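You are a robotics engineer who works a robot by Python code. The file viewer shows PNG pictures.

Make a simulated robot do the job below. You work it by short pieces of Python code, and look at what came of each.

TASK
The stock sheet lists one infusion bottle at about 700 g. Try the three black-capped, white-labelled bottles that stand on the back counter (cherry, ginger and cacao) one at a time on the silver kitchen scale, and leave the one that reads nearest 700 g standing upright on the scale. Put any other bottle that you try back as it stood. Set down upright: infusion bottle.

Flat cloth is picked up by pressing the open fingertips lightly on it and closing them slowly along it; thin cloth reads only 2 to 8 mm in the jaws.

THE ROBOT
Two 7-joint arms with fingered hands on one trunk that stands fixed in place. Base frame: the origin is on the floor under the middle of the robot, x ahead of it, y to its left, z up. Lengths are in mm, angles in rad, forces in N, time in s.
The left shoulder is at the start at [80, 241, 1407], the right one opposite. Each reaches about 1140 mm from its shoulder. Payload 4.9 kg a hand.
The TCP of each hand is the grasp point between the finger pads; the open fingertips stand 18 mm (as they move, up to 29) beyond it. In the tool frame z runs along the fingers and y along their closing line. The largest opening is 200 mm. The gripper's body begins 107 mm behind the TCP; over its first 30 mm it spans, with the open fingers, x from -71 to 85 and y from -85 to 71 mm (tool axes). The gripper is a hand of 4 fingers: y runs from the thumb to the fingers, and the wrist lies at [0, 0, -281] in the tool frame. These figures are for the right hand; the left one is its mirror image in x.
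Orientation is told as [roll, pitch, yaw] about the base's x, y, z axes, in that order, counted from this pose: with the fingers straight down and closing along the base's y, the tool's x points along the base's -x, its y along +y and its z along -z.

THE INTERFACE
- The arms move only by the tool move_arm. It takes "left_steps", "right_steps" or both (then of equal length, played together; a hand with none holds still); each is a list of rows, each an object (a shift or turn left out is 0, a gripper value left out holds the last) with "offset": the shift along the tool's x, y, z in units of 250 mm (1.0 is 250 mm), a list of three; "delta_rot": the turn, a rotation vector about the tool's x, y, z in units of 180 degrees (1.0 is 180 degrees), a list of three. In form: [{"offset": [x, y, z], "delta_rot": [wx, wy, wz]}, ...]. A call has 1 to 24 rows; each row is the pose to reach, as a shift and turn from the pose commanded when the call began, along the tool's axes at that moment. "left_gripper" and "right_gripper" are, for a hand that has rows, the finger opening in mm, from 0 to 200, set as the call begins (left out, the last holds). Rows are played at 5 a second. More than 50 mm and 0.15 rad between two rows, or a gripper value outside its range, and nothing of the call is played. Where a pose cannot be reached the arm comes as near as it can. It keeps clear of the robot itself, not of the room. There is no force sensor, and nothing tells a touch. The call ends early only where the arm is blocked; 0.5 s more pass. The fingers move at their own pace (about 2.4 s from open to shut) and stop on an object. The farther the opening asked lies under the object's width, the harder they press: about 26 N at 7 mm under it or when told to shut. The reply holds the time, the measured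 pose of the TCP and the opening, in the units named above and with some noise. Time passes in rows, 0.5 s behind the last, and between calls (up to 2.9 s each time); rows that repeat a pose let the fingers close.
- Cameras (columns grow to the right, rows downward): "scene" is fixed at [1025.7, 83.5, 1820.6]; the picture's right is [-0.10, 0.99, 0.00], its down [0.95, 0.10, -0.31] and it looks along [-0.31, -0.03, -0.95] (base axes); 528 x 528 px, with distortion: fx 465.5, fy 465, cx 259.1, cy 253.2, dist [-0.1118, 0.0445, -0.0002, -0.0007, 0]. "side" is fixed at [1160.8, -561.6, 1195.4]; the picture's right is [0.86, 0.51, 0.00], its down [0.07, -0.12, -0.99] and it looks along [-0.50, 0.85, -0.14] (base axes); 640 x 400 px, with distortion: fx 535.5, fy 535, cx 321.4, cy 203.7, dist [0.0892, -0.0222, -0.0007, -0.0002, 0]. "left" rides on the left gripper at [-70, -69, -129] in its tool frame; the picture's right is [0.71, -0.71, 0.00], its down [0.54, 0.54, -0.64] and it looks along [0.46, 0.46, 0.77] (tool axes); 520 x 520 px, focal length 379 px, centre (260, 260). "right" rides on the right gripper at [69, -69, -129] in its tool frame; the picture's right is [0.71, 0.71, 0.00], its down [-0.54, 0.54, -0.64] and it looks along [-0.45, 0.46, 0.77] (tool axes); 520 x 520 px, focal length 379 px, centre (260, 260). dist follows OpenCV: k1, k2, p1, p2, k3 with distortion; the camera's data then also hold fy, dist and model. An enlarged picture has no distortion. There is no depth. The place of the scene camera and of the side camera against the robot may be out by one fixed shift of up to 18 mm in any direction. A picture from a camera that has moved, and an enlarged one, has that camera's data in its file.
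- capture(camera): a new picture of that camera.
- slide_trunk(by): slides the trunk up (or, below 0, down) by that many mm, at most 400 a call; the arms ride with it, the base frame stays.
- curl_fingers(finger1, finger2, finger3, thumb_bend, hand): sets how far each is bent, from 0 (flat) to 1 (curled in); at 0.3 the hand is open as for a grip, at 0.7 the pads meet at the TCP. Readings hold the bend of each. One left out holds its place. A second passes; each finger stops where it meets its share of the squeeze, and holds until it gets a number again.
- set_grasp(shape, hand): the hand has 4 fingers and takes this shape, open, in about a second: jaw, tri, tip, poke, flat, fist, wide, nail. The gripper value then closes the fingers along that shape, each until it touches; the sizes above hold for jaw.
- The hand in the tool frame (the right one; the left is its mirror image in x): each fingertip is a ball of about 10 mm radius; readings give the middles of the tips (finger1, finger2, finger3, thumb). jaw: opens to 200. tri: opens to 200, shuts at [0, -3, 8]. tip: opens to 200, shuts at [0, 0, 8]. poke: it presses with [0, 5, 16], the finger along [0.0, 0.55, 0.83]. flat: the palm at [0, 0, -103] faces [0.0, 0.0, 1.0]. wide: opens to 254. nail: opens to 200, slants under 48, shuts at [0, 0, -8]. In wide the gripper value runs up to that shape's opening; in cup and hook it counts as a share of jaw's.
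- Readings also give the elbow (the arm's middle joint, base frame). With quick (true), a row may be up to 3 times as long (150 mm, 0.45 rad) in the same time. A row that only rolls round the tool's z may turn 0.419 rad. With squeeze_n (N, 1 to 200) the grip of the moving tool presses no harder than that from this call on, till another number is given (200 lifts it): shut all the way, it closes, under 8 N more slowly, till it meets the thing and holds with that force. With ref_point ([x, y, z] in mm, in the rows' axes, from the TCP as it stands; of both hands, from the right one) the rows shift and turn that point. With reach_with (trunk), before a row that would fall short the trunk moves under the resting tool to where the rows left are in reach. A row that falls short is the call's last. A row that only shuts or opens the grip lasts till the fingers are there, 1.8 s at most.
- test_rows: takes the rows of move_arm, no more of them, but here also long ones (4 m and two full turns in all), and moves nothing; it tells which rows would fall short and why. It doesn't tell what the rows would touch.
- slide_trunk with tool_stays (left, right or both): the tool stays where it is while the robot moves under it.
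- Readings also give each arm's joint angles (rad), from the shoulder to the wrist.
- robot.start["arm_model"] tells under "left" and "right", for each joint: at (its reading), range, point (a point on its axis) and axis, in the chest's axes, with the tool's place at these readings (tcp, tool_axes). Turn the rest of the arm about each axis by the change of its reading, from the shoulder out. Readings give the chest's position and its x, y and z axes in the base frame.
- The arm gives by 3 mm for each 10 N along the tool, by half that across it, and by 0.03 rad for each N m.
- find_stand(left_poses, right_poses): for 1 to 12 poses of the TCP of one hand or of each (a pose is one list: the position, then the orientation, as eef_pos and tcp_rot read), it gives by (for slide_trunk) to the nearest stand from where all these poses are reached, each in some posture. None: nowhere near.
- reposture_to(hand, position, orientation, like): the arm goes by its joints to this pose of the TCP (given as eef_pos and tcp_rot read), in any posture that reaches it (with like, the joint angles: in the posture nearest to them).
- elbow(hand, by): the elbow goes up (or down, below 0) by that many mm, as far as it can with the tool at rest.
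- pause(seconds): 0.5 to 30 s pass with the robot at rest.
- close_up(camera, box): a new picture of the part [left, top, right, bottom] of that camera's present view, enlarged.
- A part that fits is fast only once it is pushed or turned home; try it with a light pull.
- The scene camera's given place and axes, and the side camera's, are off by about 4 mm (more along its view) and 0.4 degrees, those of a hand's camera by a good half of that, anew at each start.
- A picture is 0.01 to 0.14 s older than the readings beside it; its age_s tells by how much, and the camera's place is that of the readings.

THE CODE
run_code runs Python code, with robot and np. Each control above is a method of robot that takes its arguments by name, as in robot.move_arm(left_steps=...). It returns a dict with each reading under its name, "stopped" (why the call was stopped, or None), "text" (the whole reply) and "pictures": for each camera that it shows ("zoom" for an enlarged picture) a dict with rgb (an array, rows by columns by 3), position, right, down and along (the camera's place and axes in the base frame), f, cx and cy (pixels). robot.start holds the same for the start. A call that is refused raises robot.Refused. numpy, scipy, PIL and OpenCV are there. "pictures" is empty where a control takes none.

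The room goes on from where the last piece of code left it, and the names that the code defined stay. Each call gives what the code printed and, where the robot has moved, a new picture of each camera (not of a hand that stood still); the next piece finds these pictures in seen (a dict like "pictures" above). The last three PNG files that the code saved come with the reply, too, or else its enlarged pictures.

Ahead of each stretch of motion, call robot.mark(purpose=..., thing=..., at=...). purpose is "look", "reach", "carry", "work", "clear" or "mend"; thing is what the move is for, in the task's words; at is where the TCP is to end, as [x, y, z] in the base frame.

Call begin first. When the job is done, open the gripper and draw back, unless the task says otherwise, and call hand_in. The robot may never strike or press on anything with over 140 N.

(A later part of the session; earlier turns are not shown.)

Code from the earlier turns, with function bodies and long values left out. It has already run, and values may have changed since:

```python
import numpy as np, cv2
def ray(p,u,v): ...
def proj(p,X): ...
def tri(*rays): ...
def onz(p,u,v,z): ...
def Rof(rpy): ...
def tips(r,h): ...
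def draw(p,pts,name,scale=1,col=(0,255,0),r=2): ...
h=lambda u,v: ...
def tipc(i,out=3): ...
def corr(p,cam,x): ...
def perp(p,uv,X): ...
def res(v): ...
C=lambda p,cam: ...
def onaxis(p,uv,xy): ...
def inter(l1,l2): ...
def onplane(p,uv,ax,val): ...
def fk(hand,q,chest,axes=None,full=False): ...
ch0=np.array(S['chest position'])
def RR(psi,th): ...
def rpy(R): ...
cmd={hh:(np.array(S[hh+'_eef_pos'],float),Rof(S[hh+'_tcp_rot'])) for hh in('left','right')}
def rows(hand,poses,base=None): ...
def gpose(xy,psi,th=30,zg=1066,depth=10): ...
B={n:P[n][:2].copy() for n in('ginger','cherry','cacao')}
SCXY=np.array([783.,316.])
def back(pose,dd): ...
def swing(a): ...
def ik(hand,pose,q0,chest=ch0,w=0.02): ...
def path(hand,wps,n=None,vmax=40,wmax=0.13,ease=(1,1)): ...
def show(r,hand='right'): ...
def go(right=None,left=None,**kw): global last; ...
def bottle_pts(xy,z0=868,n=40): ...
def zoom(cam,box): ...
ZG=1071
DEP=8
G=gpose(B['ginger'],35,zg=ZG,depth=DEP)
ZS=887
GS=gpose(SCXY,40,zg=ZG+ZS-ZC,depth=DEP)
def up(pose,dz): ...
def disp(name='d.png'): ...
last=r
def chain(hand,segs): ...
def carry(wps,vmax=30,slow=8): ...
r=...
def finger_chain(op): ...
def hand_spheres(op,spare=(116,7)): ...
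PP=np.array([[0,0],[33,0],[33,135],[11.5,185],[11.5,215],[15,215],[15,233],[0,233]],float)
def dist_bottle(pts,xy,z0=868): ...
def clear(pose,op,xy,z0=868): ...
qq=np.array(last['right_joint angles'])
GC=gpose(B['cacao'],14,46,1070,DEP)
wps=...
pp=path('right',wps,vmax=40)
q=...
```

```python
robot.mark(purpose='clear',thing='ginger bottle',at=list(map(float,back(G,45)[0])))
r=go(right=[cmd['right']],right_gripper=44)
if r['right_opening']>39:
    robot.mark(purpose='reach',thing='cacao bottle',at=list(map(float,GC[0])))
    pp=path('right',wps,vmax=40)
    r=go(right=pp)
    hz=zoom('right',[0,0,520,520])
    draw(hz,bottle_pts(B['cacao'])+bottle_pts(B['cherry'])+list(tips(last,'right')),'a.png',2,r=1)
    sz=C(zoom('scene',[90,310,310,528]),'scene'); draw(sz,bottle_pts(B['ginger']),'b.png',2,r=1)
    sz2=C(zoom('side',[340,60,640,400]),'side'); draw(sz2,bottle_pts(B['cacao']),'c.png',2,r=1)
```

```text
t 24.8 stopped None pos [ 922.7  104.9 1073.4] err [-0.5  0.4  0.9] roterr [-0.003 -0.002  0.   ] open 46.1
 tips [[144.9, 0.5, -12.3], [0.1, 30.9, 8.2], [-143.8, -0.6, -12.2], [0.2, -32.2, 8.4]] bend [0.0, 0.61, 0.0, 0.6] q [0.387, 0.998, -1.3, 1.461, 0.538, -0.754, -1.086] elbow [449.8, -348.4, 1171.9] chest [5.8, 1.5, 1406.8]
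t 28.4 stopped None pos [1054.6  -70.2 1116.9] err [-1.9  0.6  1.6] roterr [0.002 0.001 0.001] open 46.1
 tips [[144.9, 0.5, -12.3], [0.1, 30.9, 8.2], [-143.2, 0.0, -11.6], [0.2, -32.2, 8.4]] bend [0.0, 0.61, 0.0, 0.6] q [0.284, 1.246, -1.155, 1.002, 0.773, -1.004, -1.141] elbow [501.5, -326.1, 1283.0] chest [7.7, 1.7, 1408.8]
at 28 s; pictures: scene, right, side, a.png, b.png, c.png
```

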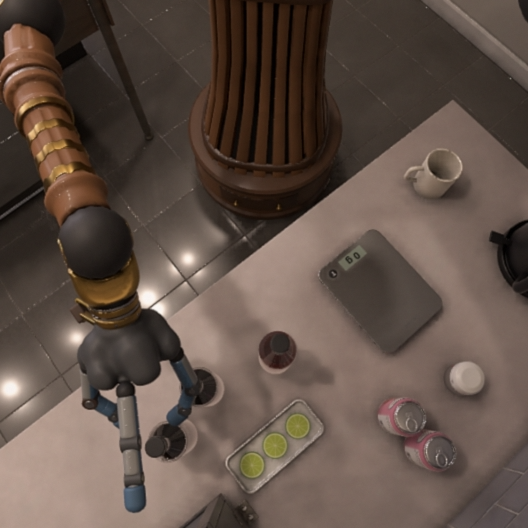

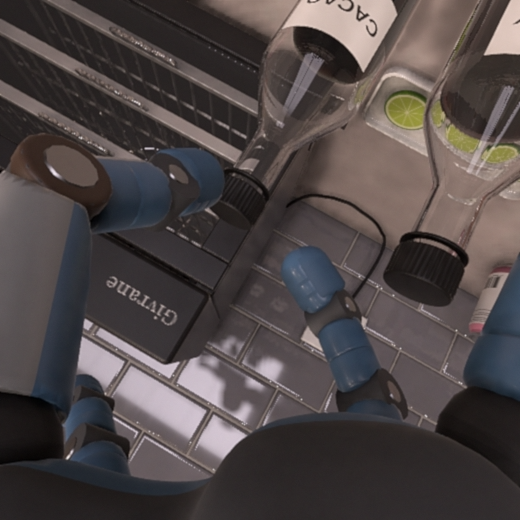

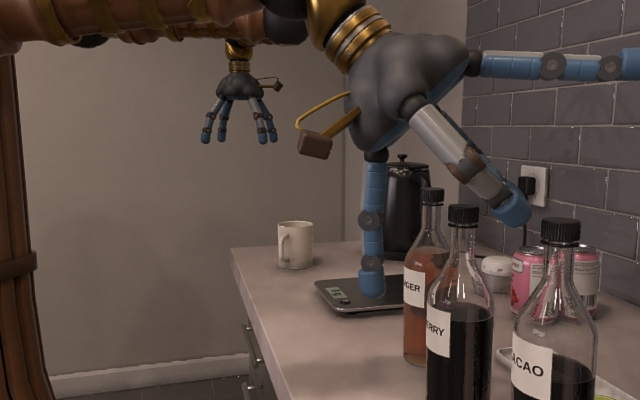

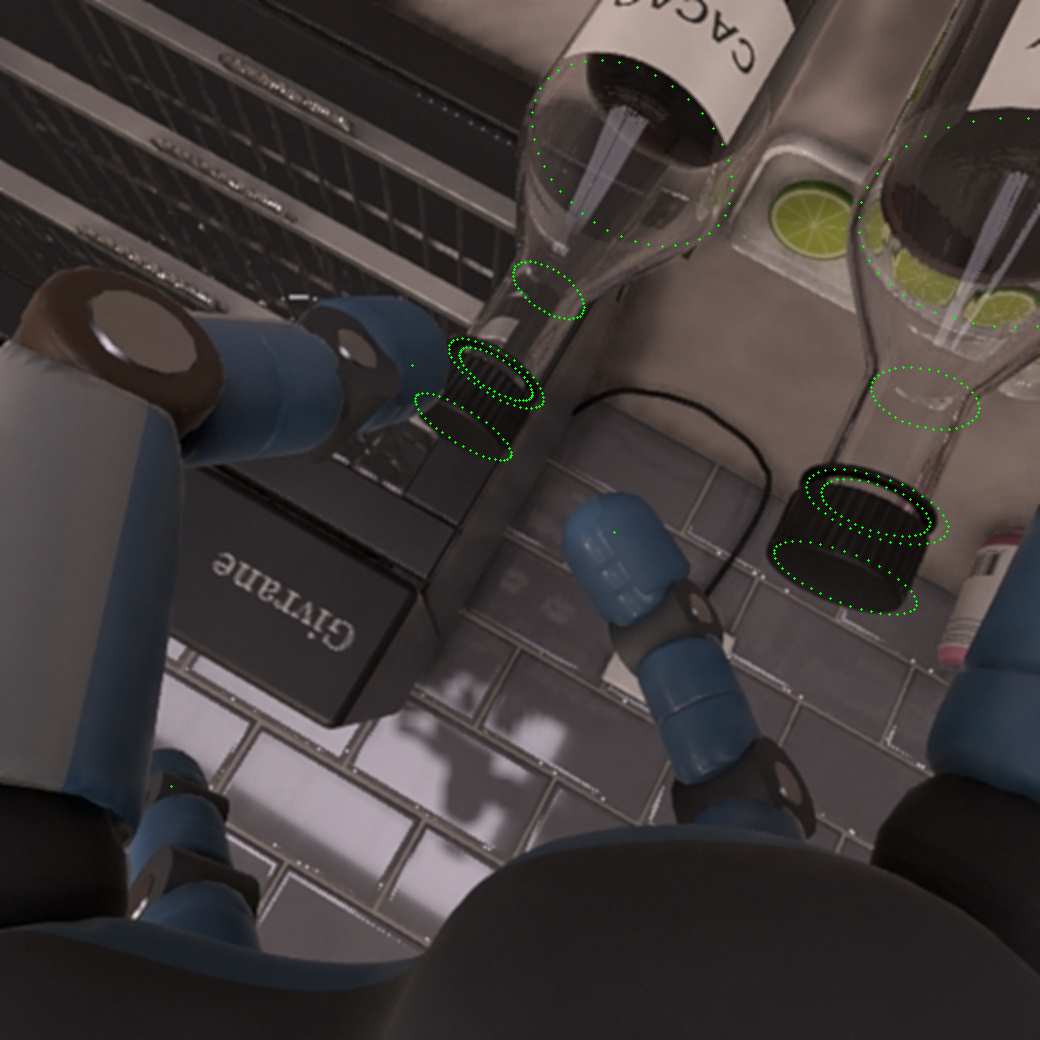

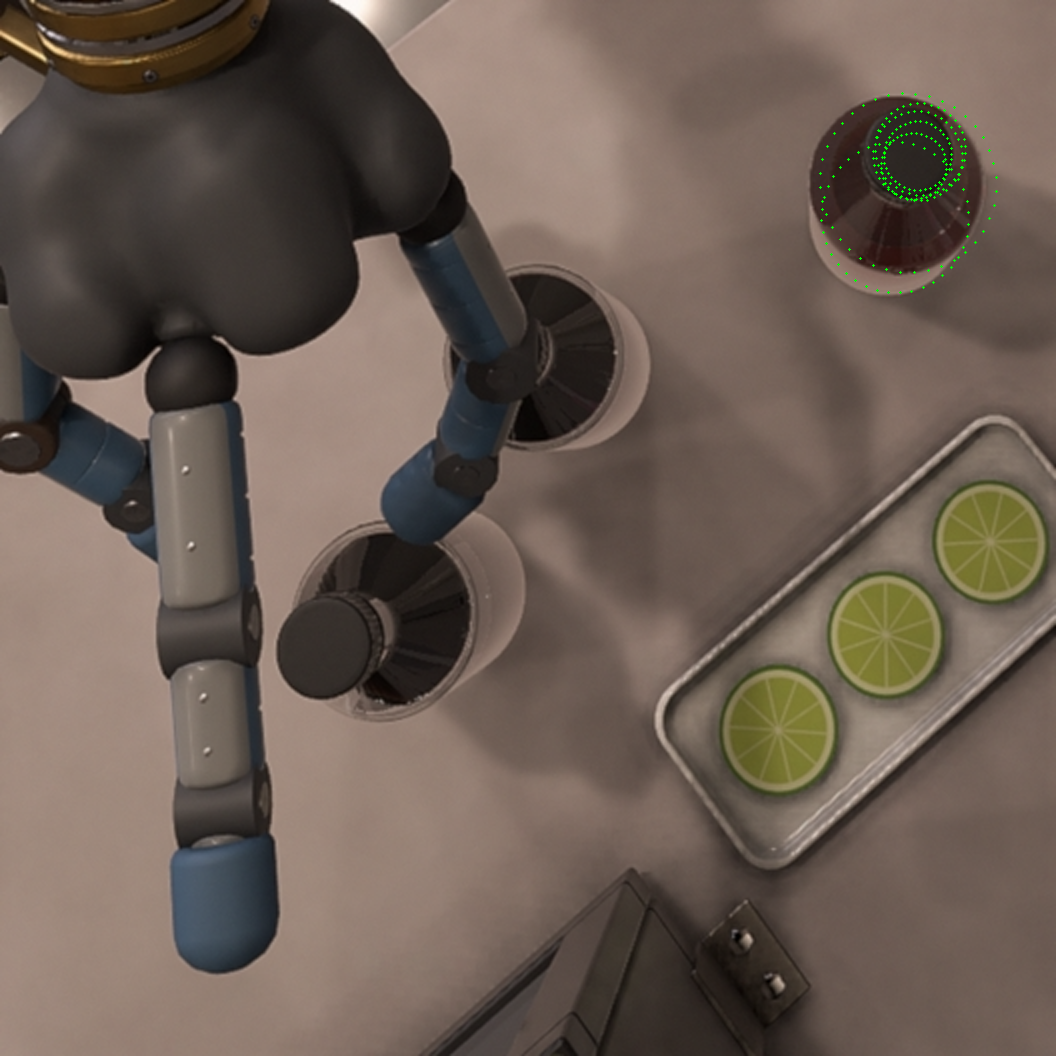

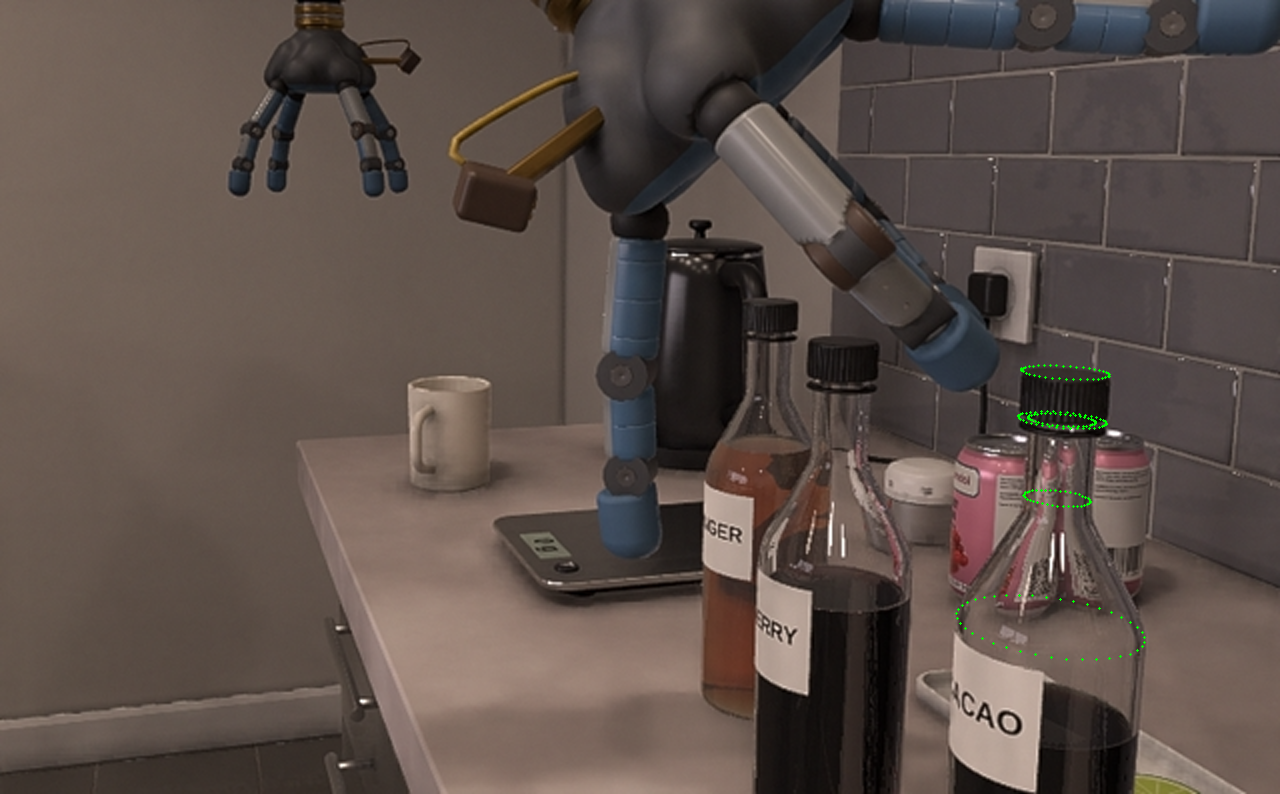

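```python
nn=np.array([.7071,.7071,0]); ss=np.array([.7071,-.7071,0])
base=onz(sz,*h(632,869),868); print('cooler base corner',base,base@nn,base@ss)
for uv in[(335,727),(416,590),(460,524)]:
    o,dd=ray(hz,*h(*uv)); X=o+dd*((base@ss-o@ss)/(dd@ss)); print(X,X@nn)
H=hand_spheres(44); pts=GC[0]+H[:,:3]@GC[1].T; i=np.argmax(pts@nn+H[:,3]); print('hand max n',pts[i],pts[i]@nn+H[i,3],pts[i]@ss)
```

```text
cooler base corner [1192.923   27.429  868.   ] 862.9110469150751 824.120366136654
[1198.663   33.17  1197.873] 871.0288129768397
[1194.858   29.365 1132.8  ] 865.6480007706662
[1203.861   38.367 1095.763] 878.379469421097
hand max n [1187.369  -38.205 1185.807] 826.5740431822735 866.603747635543
at 28 s; pictures: none, as the robot has not moved
```

```python
r=go(right=path('right',[GC],n=6))
hz=zoom('right',[130,60,490,420])
draw(hz,bottle_pts(B['cacao'])+bottle_pts(B['cherry'])+list(tips(last,'right')),'a.png',2,r=1)
sz2=C(zoom('side',[400,120,640,330]),'side'); draw(sz2,bottle_pts(B['cherry'])+list(tips(last,'right')),'c.png',2,r=1)
tp=tips(last,'right'); print('pinch centre',(tp[1]+tp[3])/2,'bottle',B['cacao'])
```

```text
t 30.6 stopped None pos [1093.5  -59.9 1077.2] err [-0.1  1.7  1.4] roterr [ 0.     0.001 -0.001] open 46.1
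 tips [[144.9, 0.5, -12.3], [0.1, 30.9, 8.2], [-143.2, 0.0, -11.6], [0.2, -32.2, 8.4]] bend [0.0, 0.61, 0.0, 0.6] q [0.14, 1.267, -1.119, 0.686, 0.831, -0.853, -1.274] elbow [513.5, -264.6, 1292.5] chest [7.8, 2.0, 1408.8]
pinch centre [1099.141  -59.163 1071.119] bottle [1098.946  -60.252]
at 31 s; pictures: scene, right, side, a.png, c.png
```

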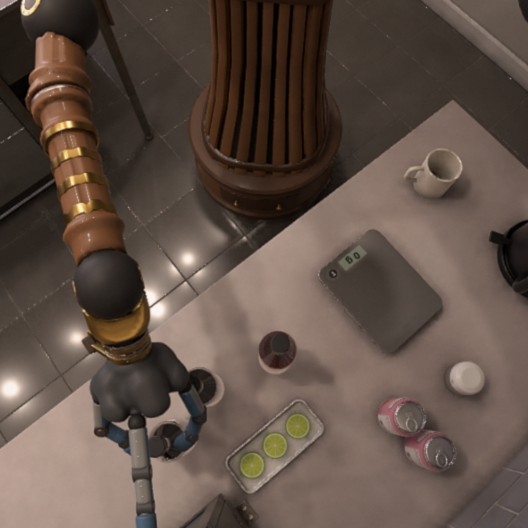

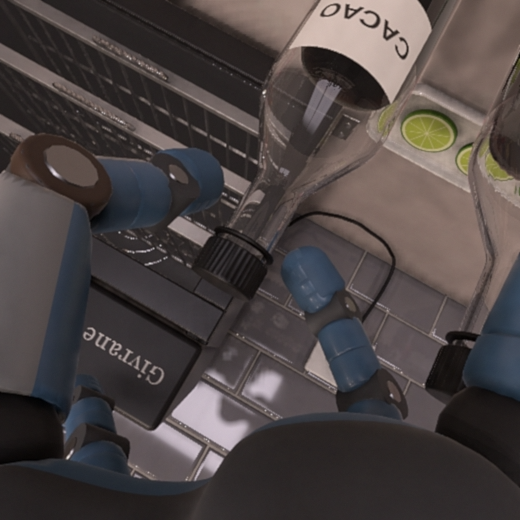

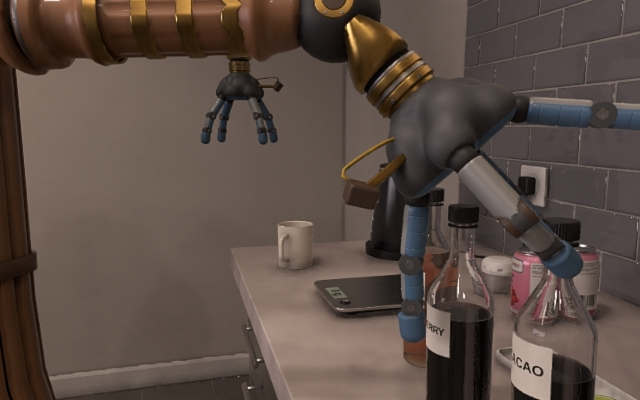

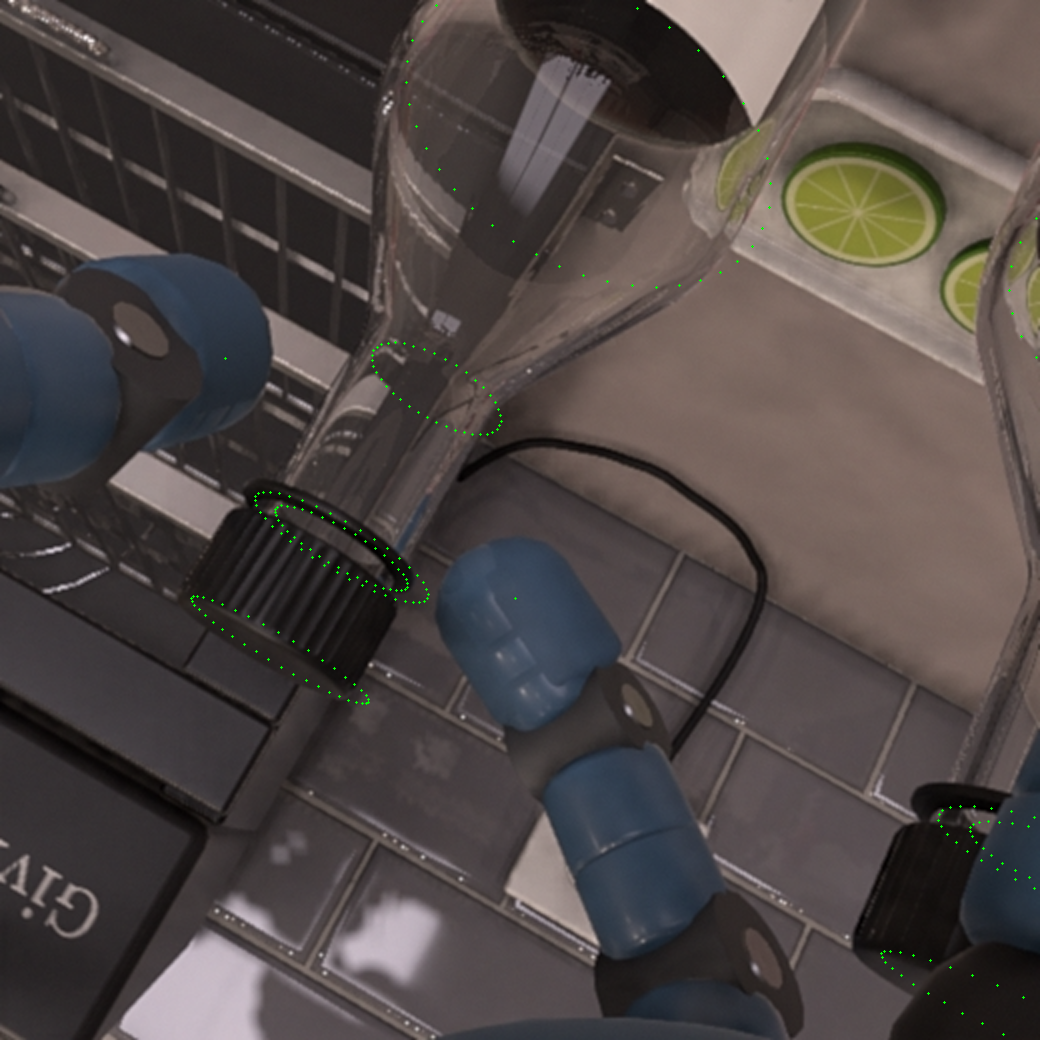

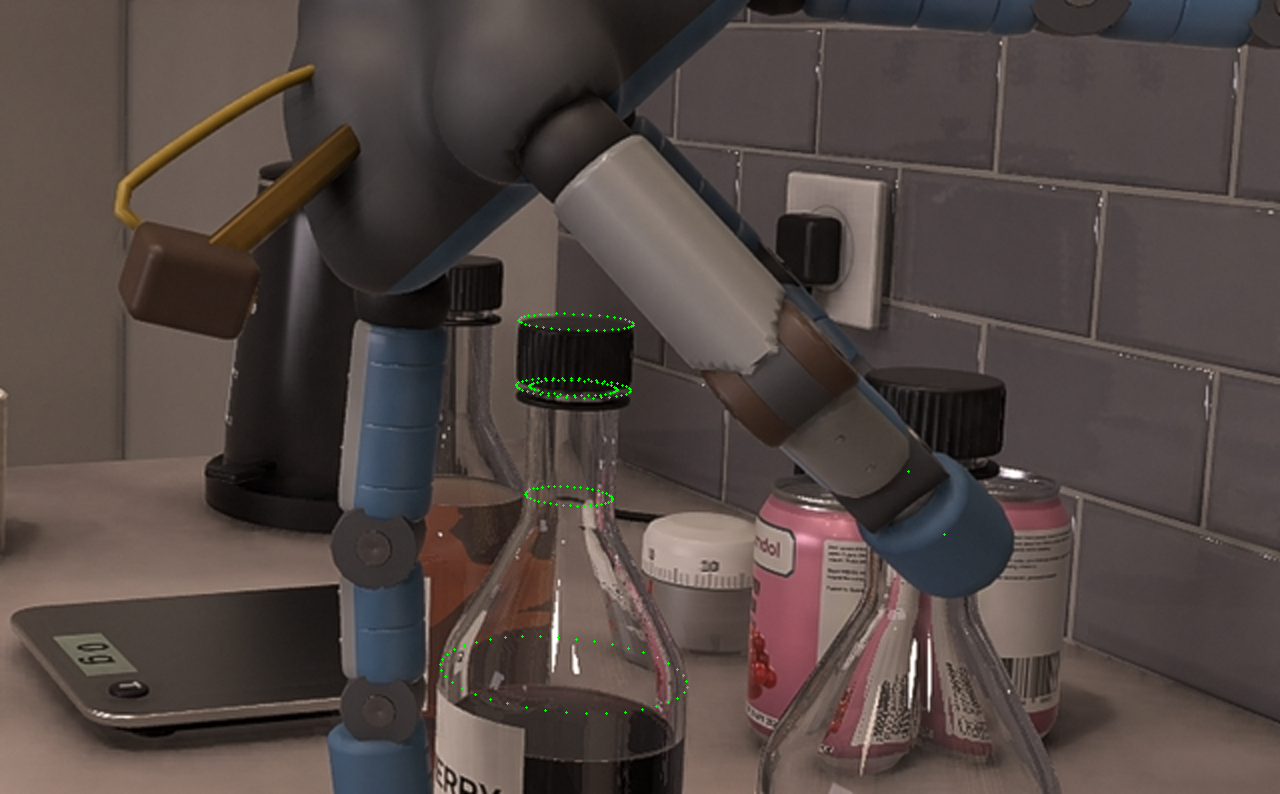

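```python
B['ginger_now']=B['ginger']+np.array([1,-4])
GC1=(GC[0]+np.array([0.5,-2,-1.5]),GC[1])
r=go(right=[GC1]*7,right_gripper=0)
hz=zoom('right',[130,60,490,420])
draw(hz,bottle_pts(B['cacao'])+list(tips(last,'right')),'a.png',2,r=1)
gp=lambda xy,psi,dz: gpose(xy,psi,46,1069+dz,DEP)
GS2=gp(SCXY,28,19)
via=[gp((1070,-95),14,42),gp((1005,-135),14,45),gp((925,-100),16,45),gp((850,5),20,45),gp((805,150),24,45),gp((787,285),27.5,45)]
wps=[up(GC1,22)]+via+[up(GS2,16),up(GS2,-2)]
pp=carry(wps,vmax=40)
print(len(pp))
for p in pp:
    c_=p[0]+DEP*p[1][:,2]
    print(p[0].round(),[round(clear(p,19,B[n])) for n in('cherry','ginger_now')],[round(np.linalg.norm(c_[:2]-B[n])-66) for n in('cherry','ginger_now')])
```

```text
t 33.2 stopped None pos [1094.5  -61.9 1077. ] err [0.4 1.7 2.7] roterr [0.002 0.001 0.001] open 20.1
 tips [[118.0, 0.9, 4.4], [-0.1, 19.3, 7.9], [-124.3, 0.2, 2.6], [0.5, -18.7, 8.0]] bend [0.25, 0.67, 0.2, 0.66] q [0.14, 1.267, -1.117, 0.679, 0.833, -0.85, -1.281] elbow [513.5, -264.6, 1292.5] chest [7.9, 2.0, 1408.8]
27
[1094.  -64. 1079.] [14, 128] [37, 172]
[1094.  -64. 1091.] [16, 134] [37, 172]
[1091.  -67. 1103.] [22, 142] [36, 172]
[1075.  -87. 1114.] [30, 151] [33, 176]
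[1052. -107. 1118.] [35, 159] [34, 180]
[1023. -129. 1119.] [50, 170] [43, 186]
[ 991. -136. 1120.] [61, 171] [48, 182]
[ 956. -124. 1120.] [68, 161] [45, 163]
[ 923. -104. 1120.] [76, 148] [46, 141]
[ 898.  -82. 1120.] [84, 133] [52, 120]
[ 875.  -52. 1120.] [86, 116] [63, 96]
[ 855.  -19. 1120.] [97, 100] [79, 74]
[ 840.   14. 1120.] [117, 88] [98, 57]
[ 827.   48. 1120.] [142, 82] [121, 46]
[ 816.   83. 1120.] [166, 82] [147, 45]
[ 806.  118. 1120.] [188, 84] [174, 54]
[ 799.  154. 1120.] [213, 95] [202, 70]
[ 793.  189. 1120.] [236, 109] [231, 92]
[ 789.  223. 1120.] [259, 127] [258, 116]
[ 786.  253. 1120.] [280, 147] [284, 140]
[ 782.  279. 1120.] [300, 163] [307, 161]
[ 779.  304. 1116.] [319, 179] [329, 183]
[ 778.  313. 1109.] [326, 185] [338, 191]
[ 778.  313. 1100.] [325, 183] [338, 191]
[ 778.  313. 1096.] [325, 182] [338, 191]
[ 778.  313. 1093.] [324, 182] [338, 191]
[ 778.  313. 1092.] [324, 182] [338, 191]
at 33 s; pictures: scene, right, side, a.png
```

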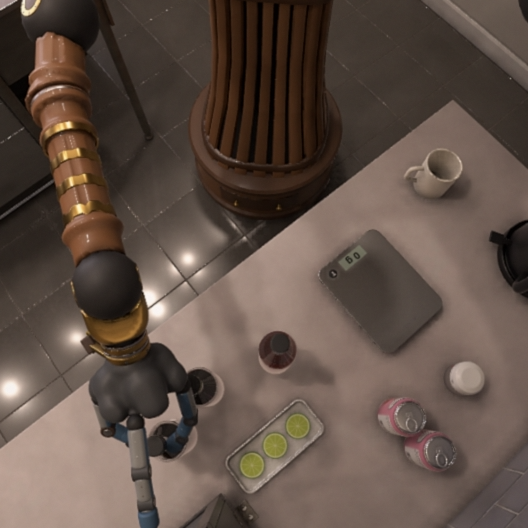

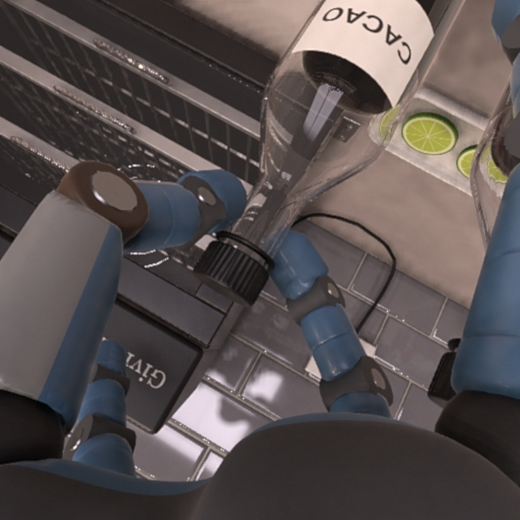

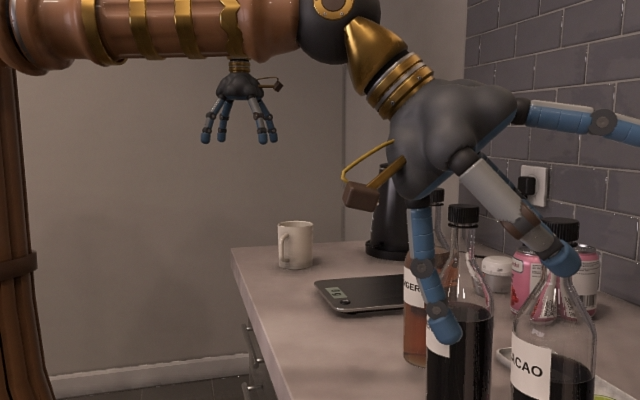

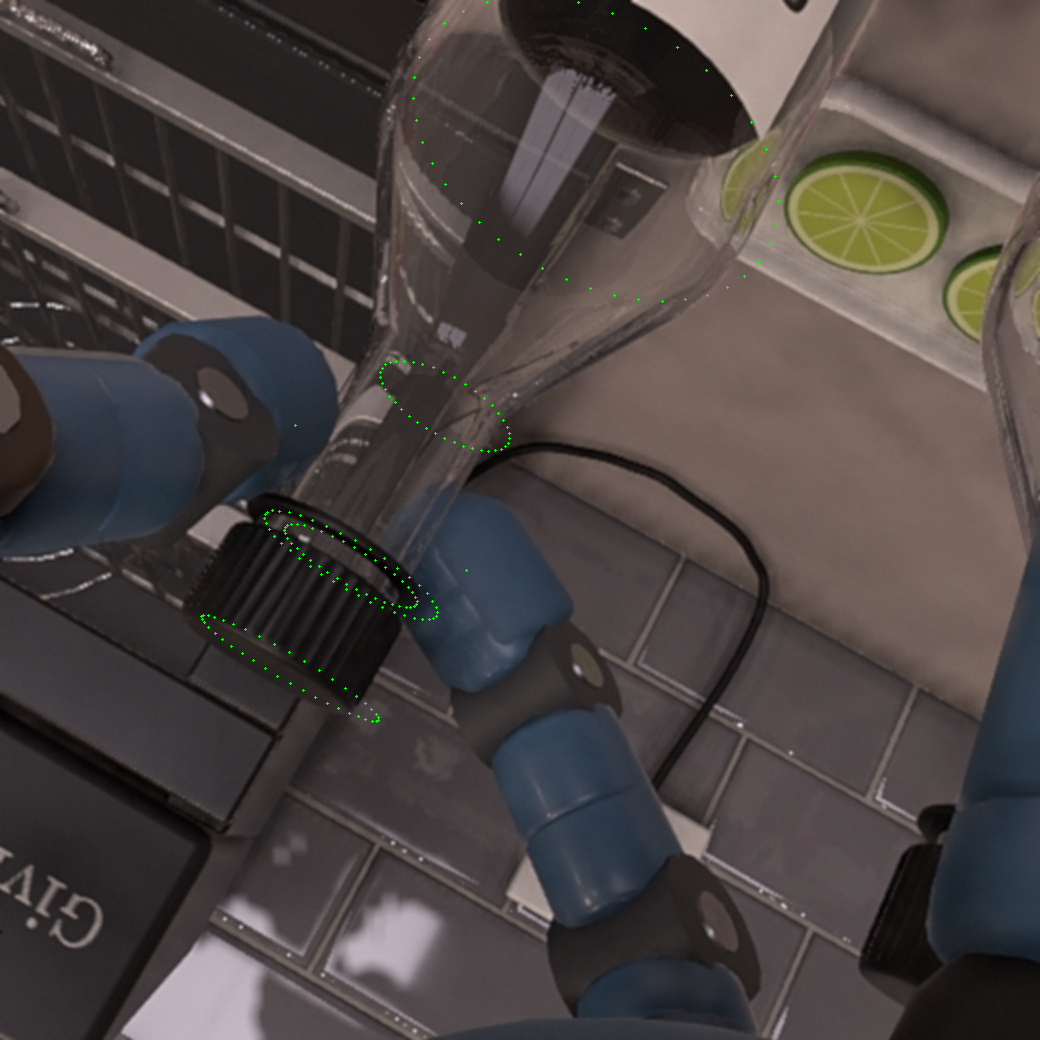

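```python
robot.mark(purpose='carry',thing='cacao bottle',at=list(map(float,GS2[0])))
L1=(GC1[0]+np.array([-6,-8,38]),GC1[1])
r=go(right=path('right',[up(GC1,18),L1],n=5))
xy=(np.array(r['right_eef_pos'])+DEP*GC[1][:,2])[:2]; z0=868+r['right_eef_pos'][2]-1077
hz=zoom('right',[130,0,490,360])
draw(hz,bottle_pts(xy,z0)+list(tips(last,'right')),'a.png',2,r=1)
sz2=C(zoom('side',[380,120,640,400]),'side'); draw(sz2,bottle_pts(xy,z0),'c.png',2,r=1)
```

```text
t 34.8 stopped None pos [1088.   -71.2 1115.4] err [-0.1  0.4  3.1] roterr [0.002 0.001 0.001] open 20.2
 tips [[114.8, 0.3, 7.2], [1.2, 18.2, 8.0], [-116.2, -0.6, 6.5], [0.6, -17.7, 7.1]] bend [0.26, 0.67, 0.26, 0.66] q [0.195, 1.283, -1.108, 0.798, 0.819, -0.935, -1.248] elbow [512.2, -287.5, 1299.0] chest [8.6, 2.0, 1408.1]
at 35 s; pictures: scene, right, side, a.png, c.png
```

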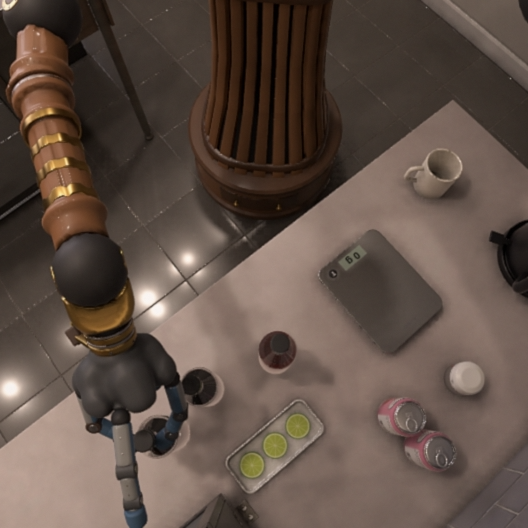

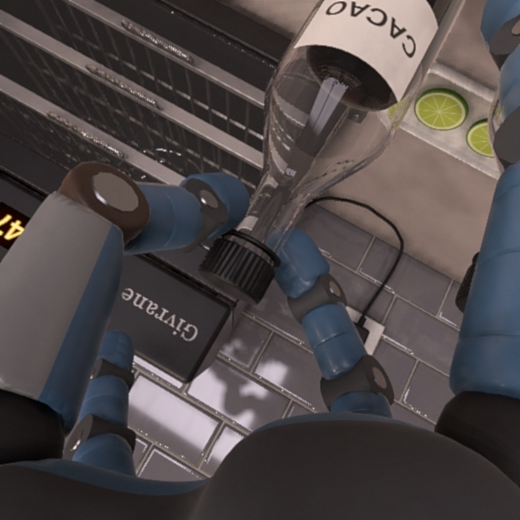

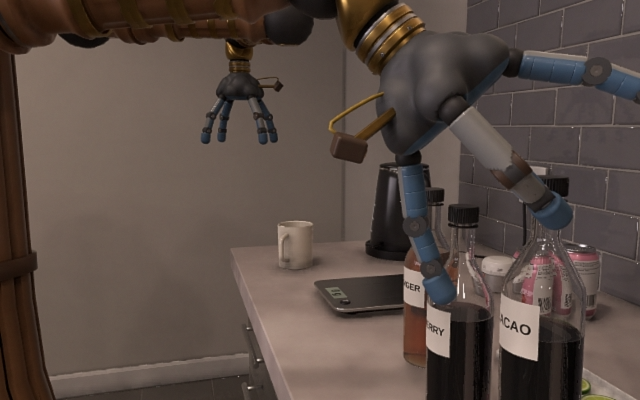

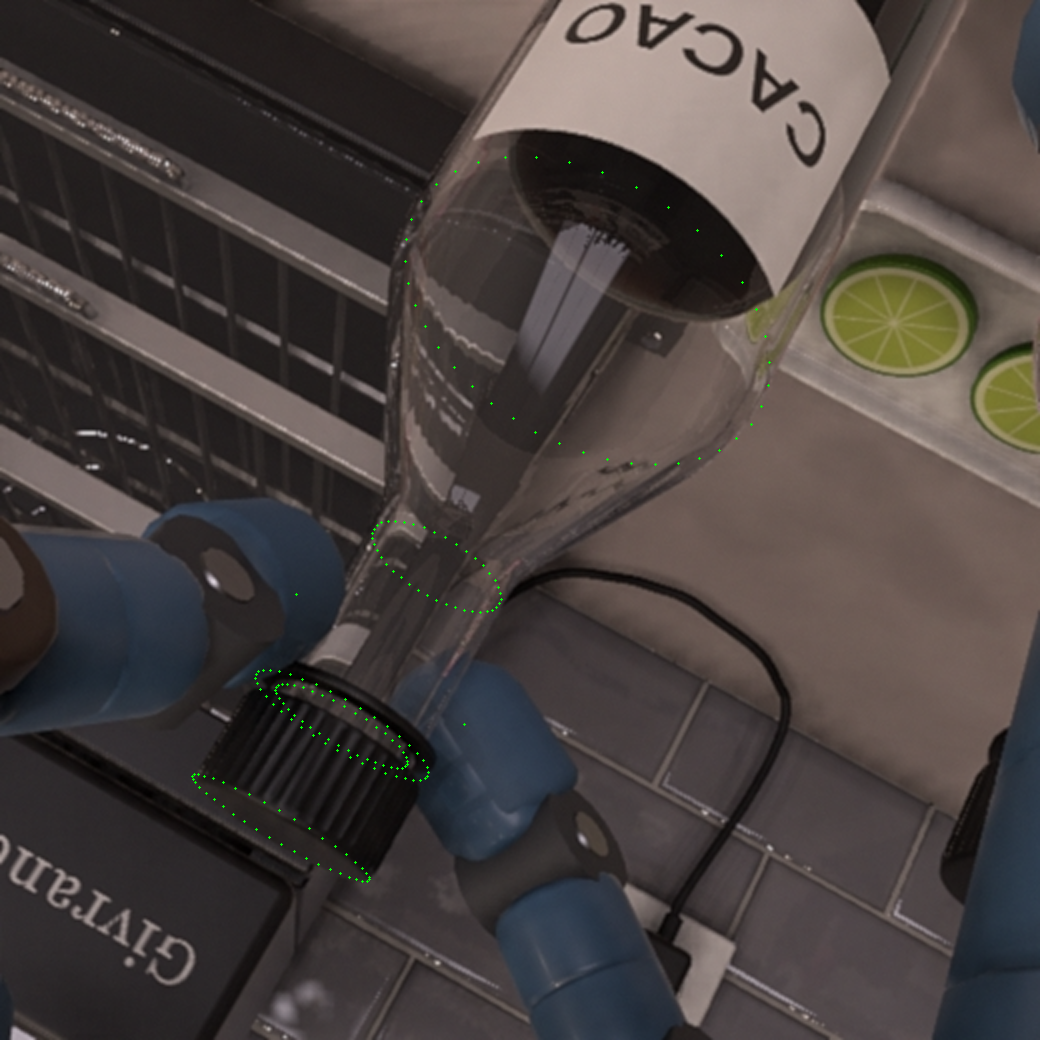

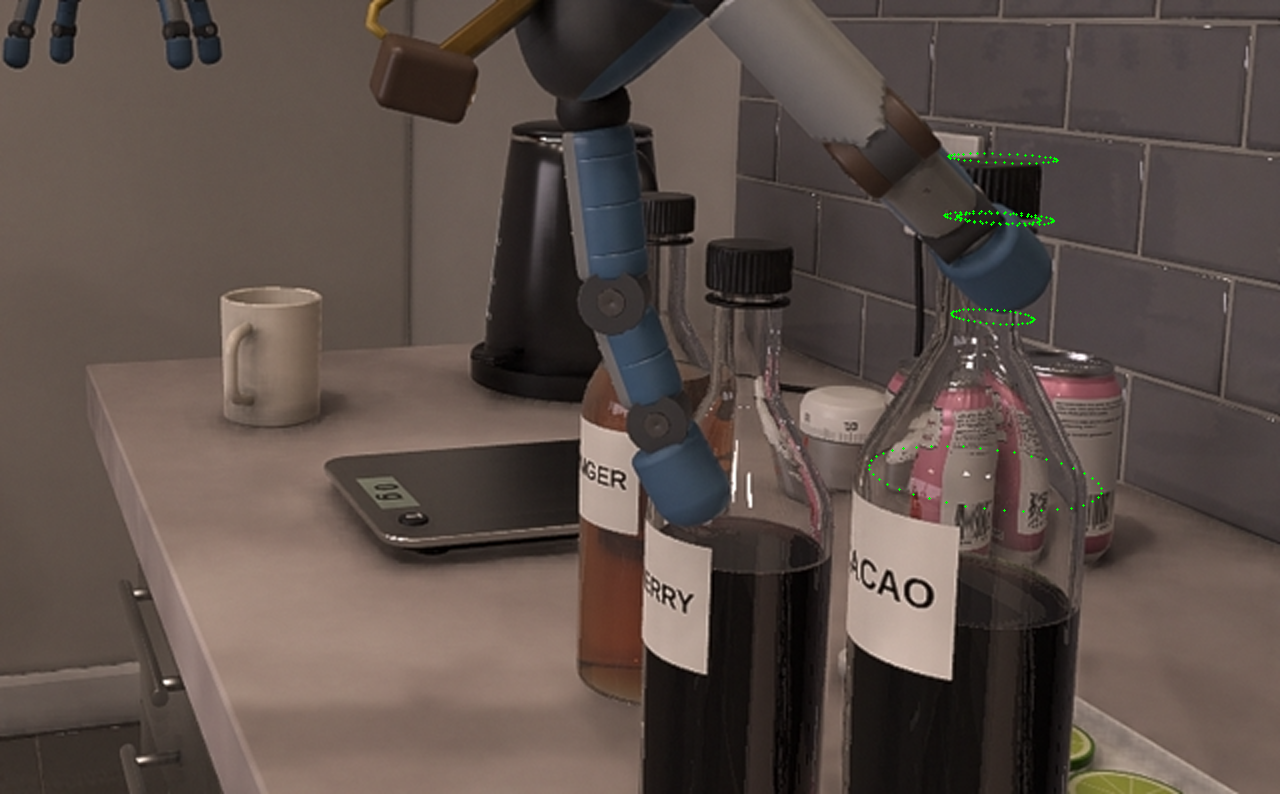

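```python
wps=via+[up(GS2,20),up(GS2,2)]
pp=carry(wps,vmax=42)
print(len(pp),[p[0].round() for p in pp])
t_=robot.test_rows(right_steps=rows('right',pp)) if len(pp)<=24 else None
print(t_['text'])
if t_['text'].startswith('every row'):
    r=go(right=pp)
    disp()
    hz=zoom('right',[130,0,490,360])
    draw(hz,bottle_pts(SCXY,ZS)+list(tips(last,'right')),'a.png',2,r=1)
    sz2=C(zoom('side',[290,130,450,330]),'side'); draw(sz2,bottle_pts(SCXY,ZS),'c.png',2,r=1)
```

```text
24 [array([1085.,  -75., 1113.]), array([1076.,  -86., 1115.]), array([1060., -100., 1117.]), array([1036., -120., 1119.]), array([1006., -136., 1120.]), array([ 970., -130., 1120.]), array([ 933., -111., 1120.]), array([ 904.,  -88., 1120.]), array([ 879.,  -57., 1120.]), array([ 857.,  -22., 1120.]), array([ 840.,   13., 1120.]), array([ 826.,   49., 1120.]), array([ 814.,   87., 1120.]), array([ 804.,  126., 1120.]), array([ 797.,  164., 1120.]), array([ 792.,  202., 1120.]), array([ 788.,  237., 1120.]), array([ 784.,  268., 1120.]), array([ 780.,  295., 1119.]), array([ 778.,  313., 1114.]), array([ 778.,  313., 1105.]), array([ 778.,  313., 1100.]), array([ 778.,  313., 1097.]), array([ 778.,  313., 1096.])]
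every row is in reach
right fingertips at the last pose, as now bent (base frame): [[709.0, 277.0, 1012.0], [774.0, 332.0, 1090.0], [855.0, 355.0, 1173.0], [791.0, 300.0, 1092.0]]
t 40.4 stopped None pos [ 779.7  313.8 1096.6] err [1.6 0.4 0.8] roterr [-0.001 -0.001  0.003] open 20.3
 tips [[114.8, 0.3, 7.2], [-0.5, 18.1, 8.2], [-116.2, -0.6, 6.5], [0.8, -16.8, 6.4]] bend [0.26, 0.67, 0.26, 0.66] q [-0.066, 1.14, -1.264, 1.438, 0.49, -1.293, -0.661] elbow [488.3, -174.8, 1232.1] chest [6.8, 3.1, 1407.3]
at 40 s; pictures: scene, right, side, d.png, a.png, c.png
```

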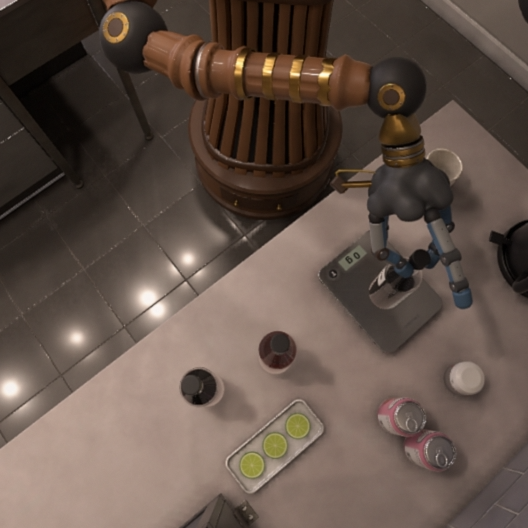

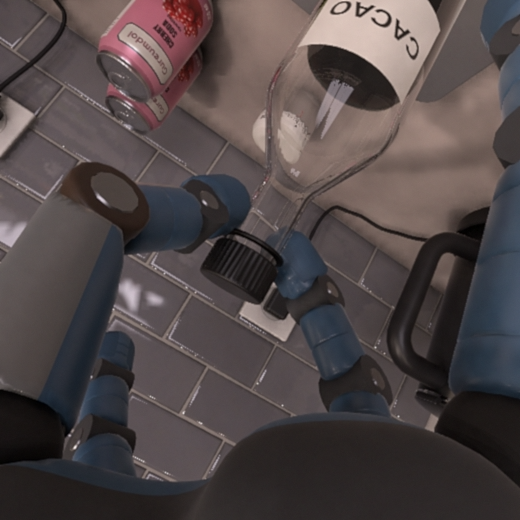

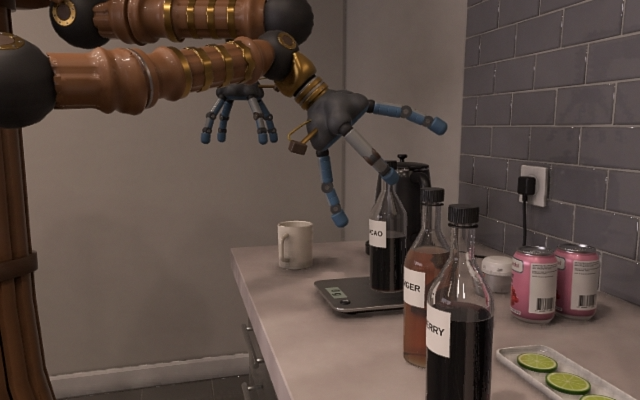

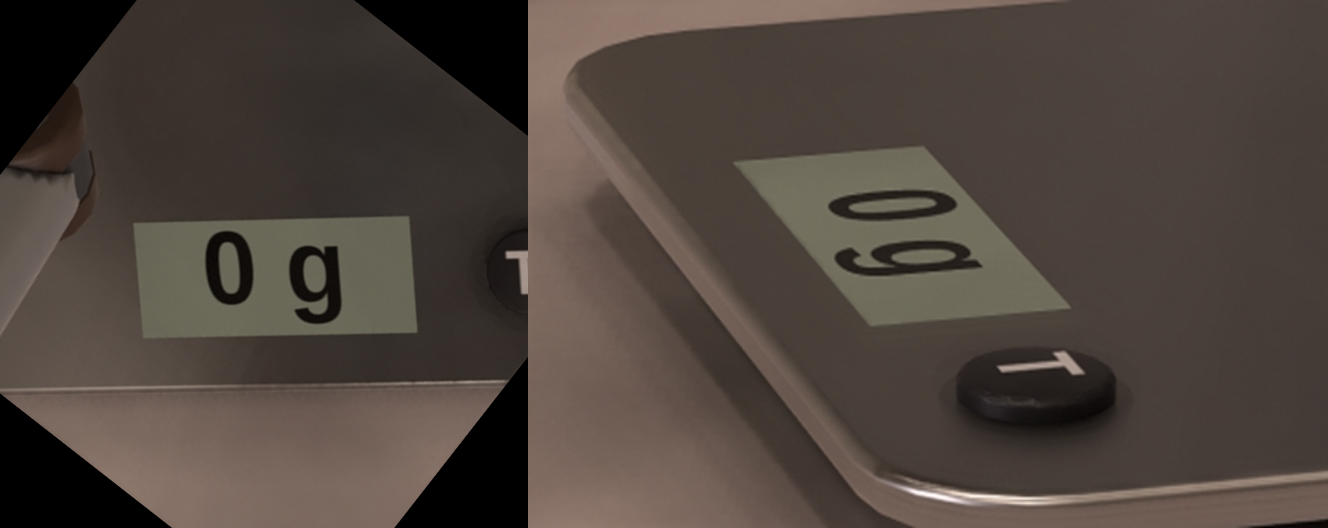

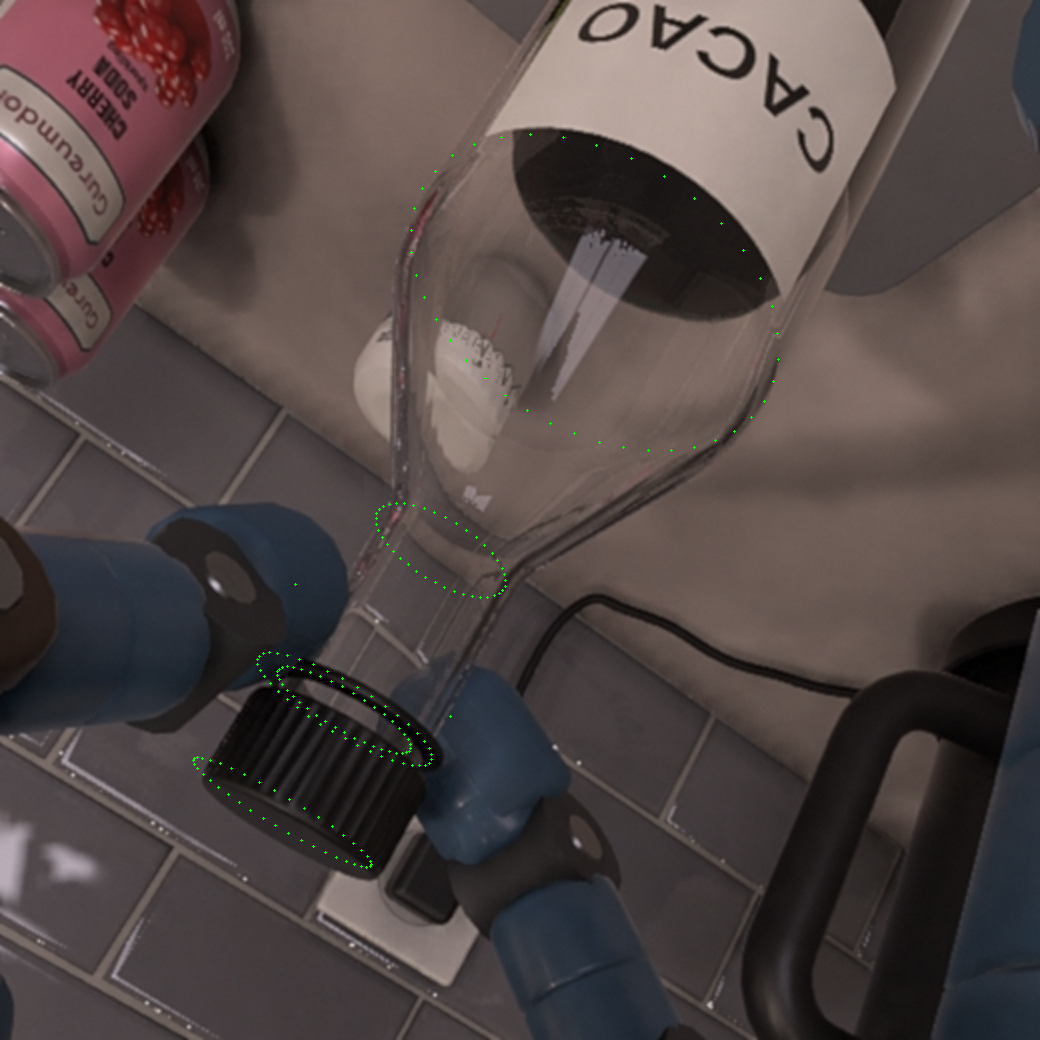

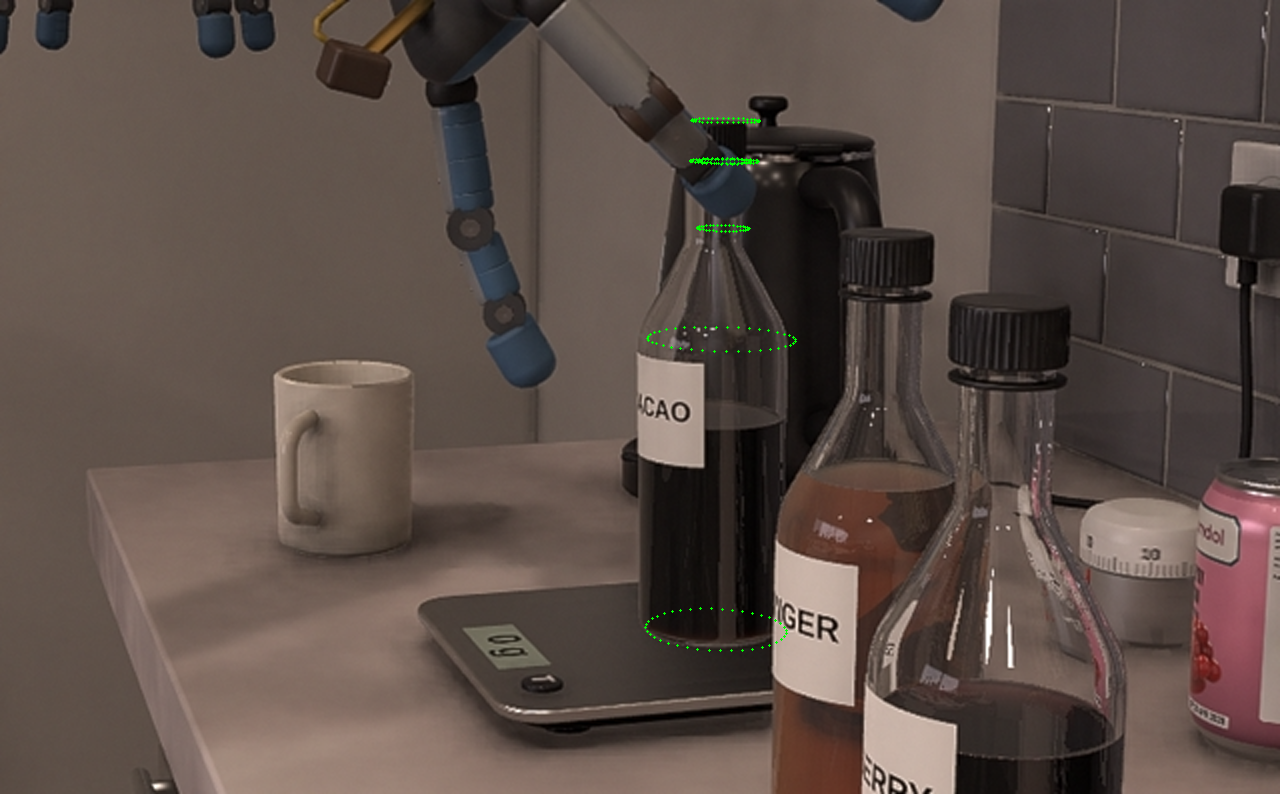

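```python
r=go(right=[up(GS2,0.3),up(GS2,-1)]); disp()
```

```text
t 41.3 stopped None pos [ 777.   313.5 1095.1] err [-1.1  0.1  2.3] roterr [-0.001 -0.004  0.004] open 20.4
 tips [[114.8, 0.3, 7.2], [-0.3, 17.1, 8.2], [-116.2, -0.6, 6.5], [0.8, -16.8, 6.4]] bend [0.26, 0.67, 0.26, 0.66] q [-0.065, 1.138, -1.265, 1.438, 0.485, -1.292, -0.661] elbow [489.1, -174.7, 1232.1] chest [6.2, 2.9, 1406.4]
at 41 s; pictures: scene, side, d.png
```

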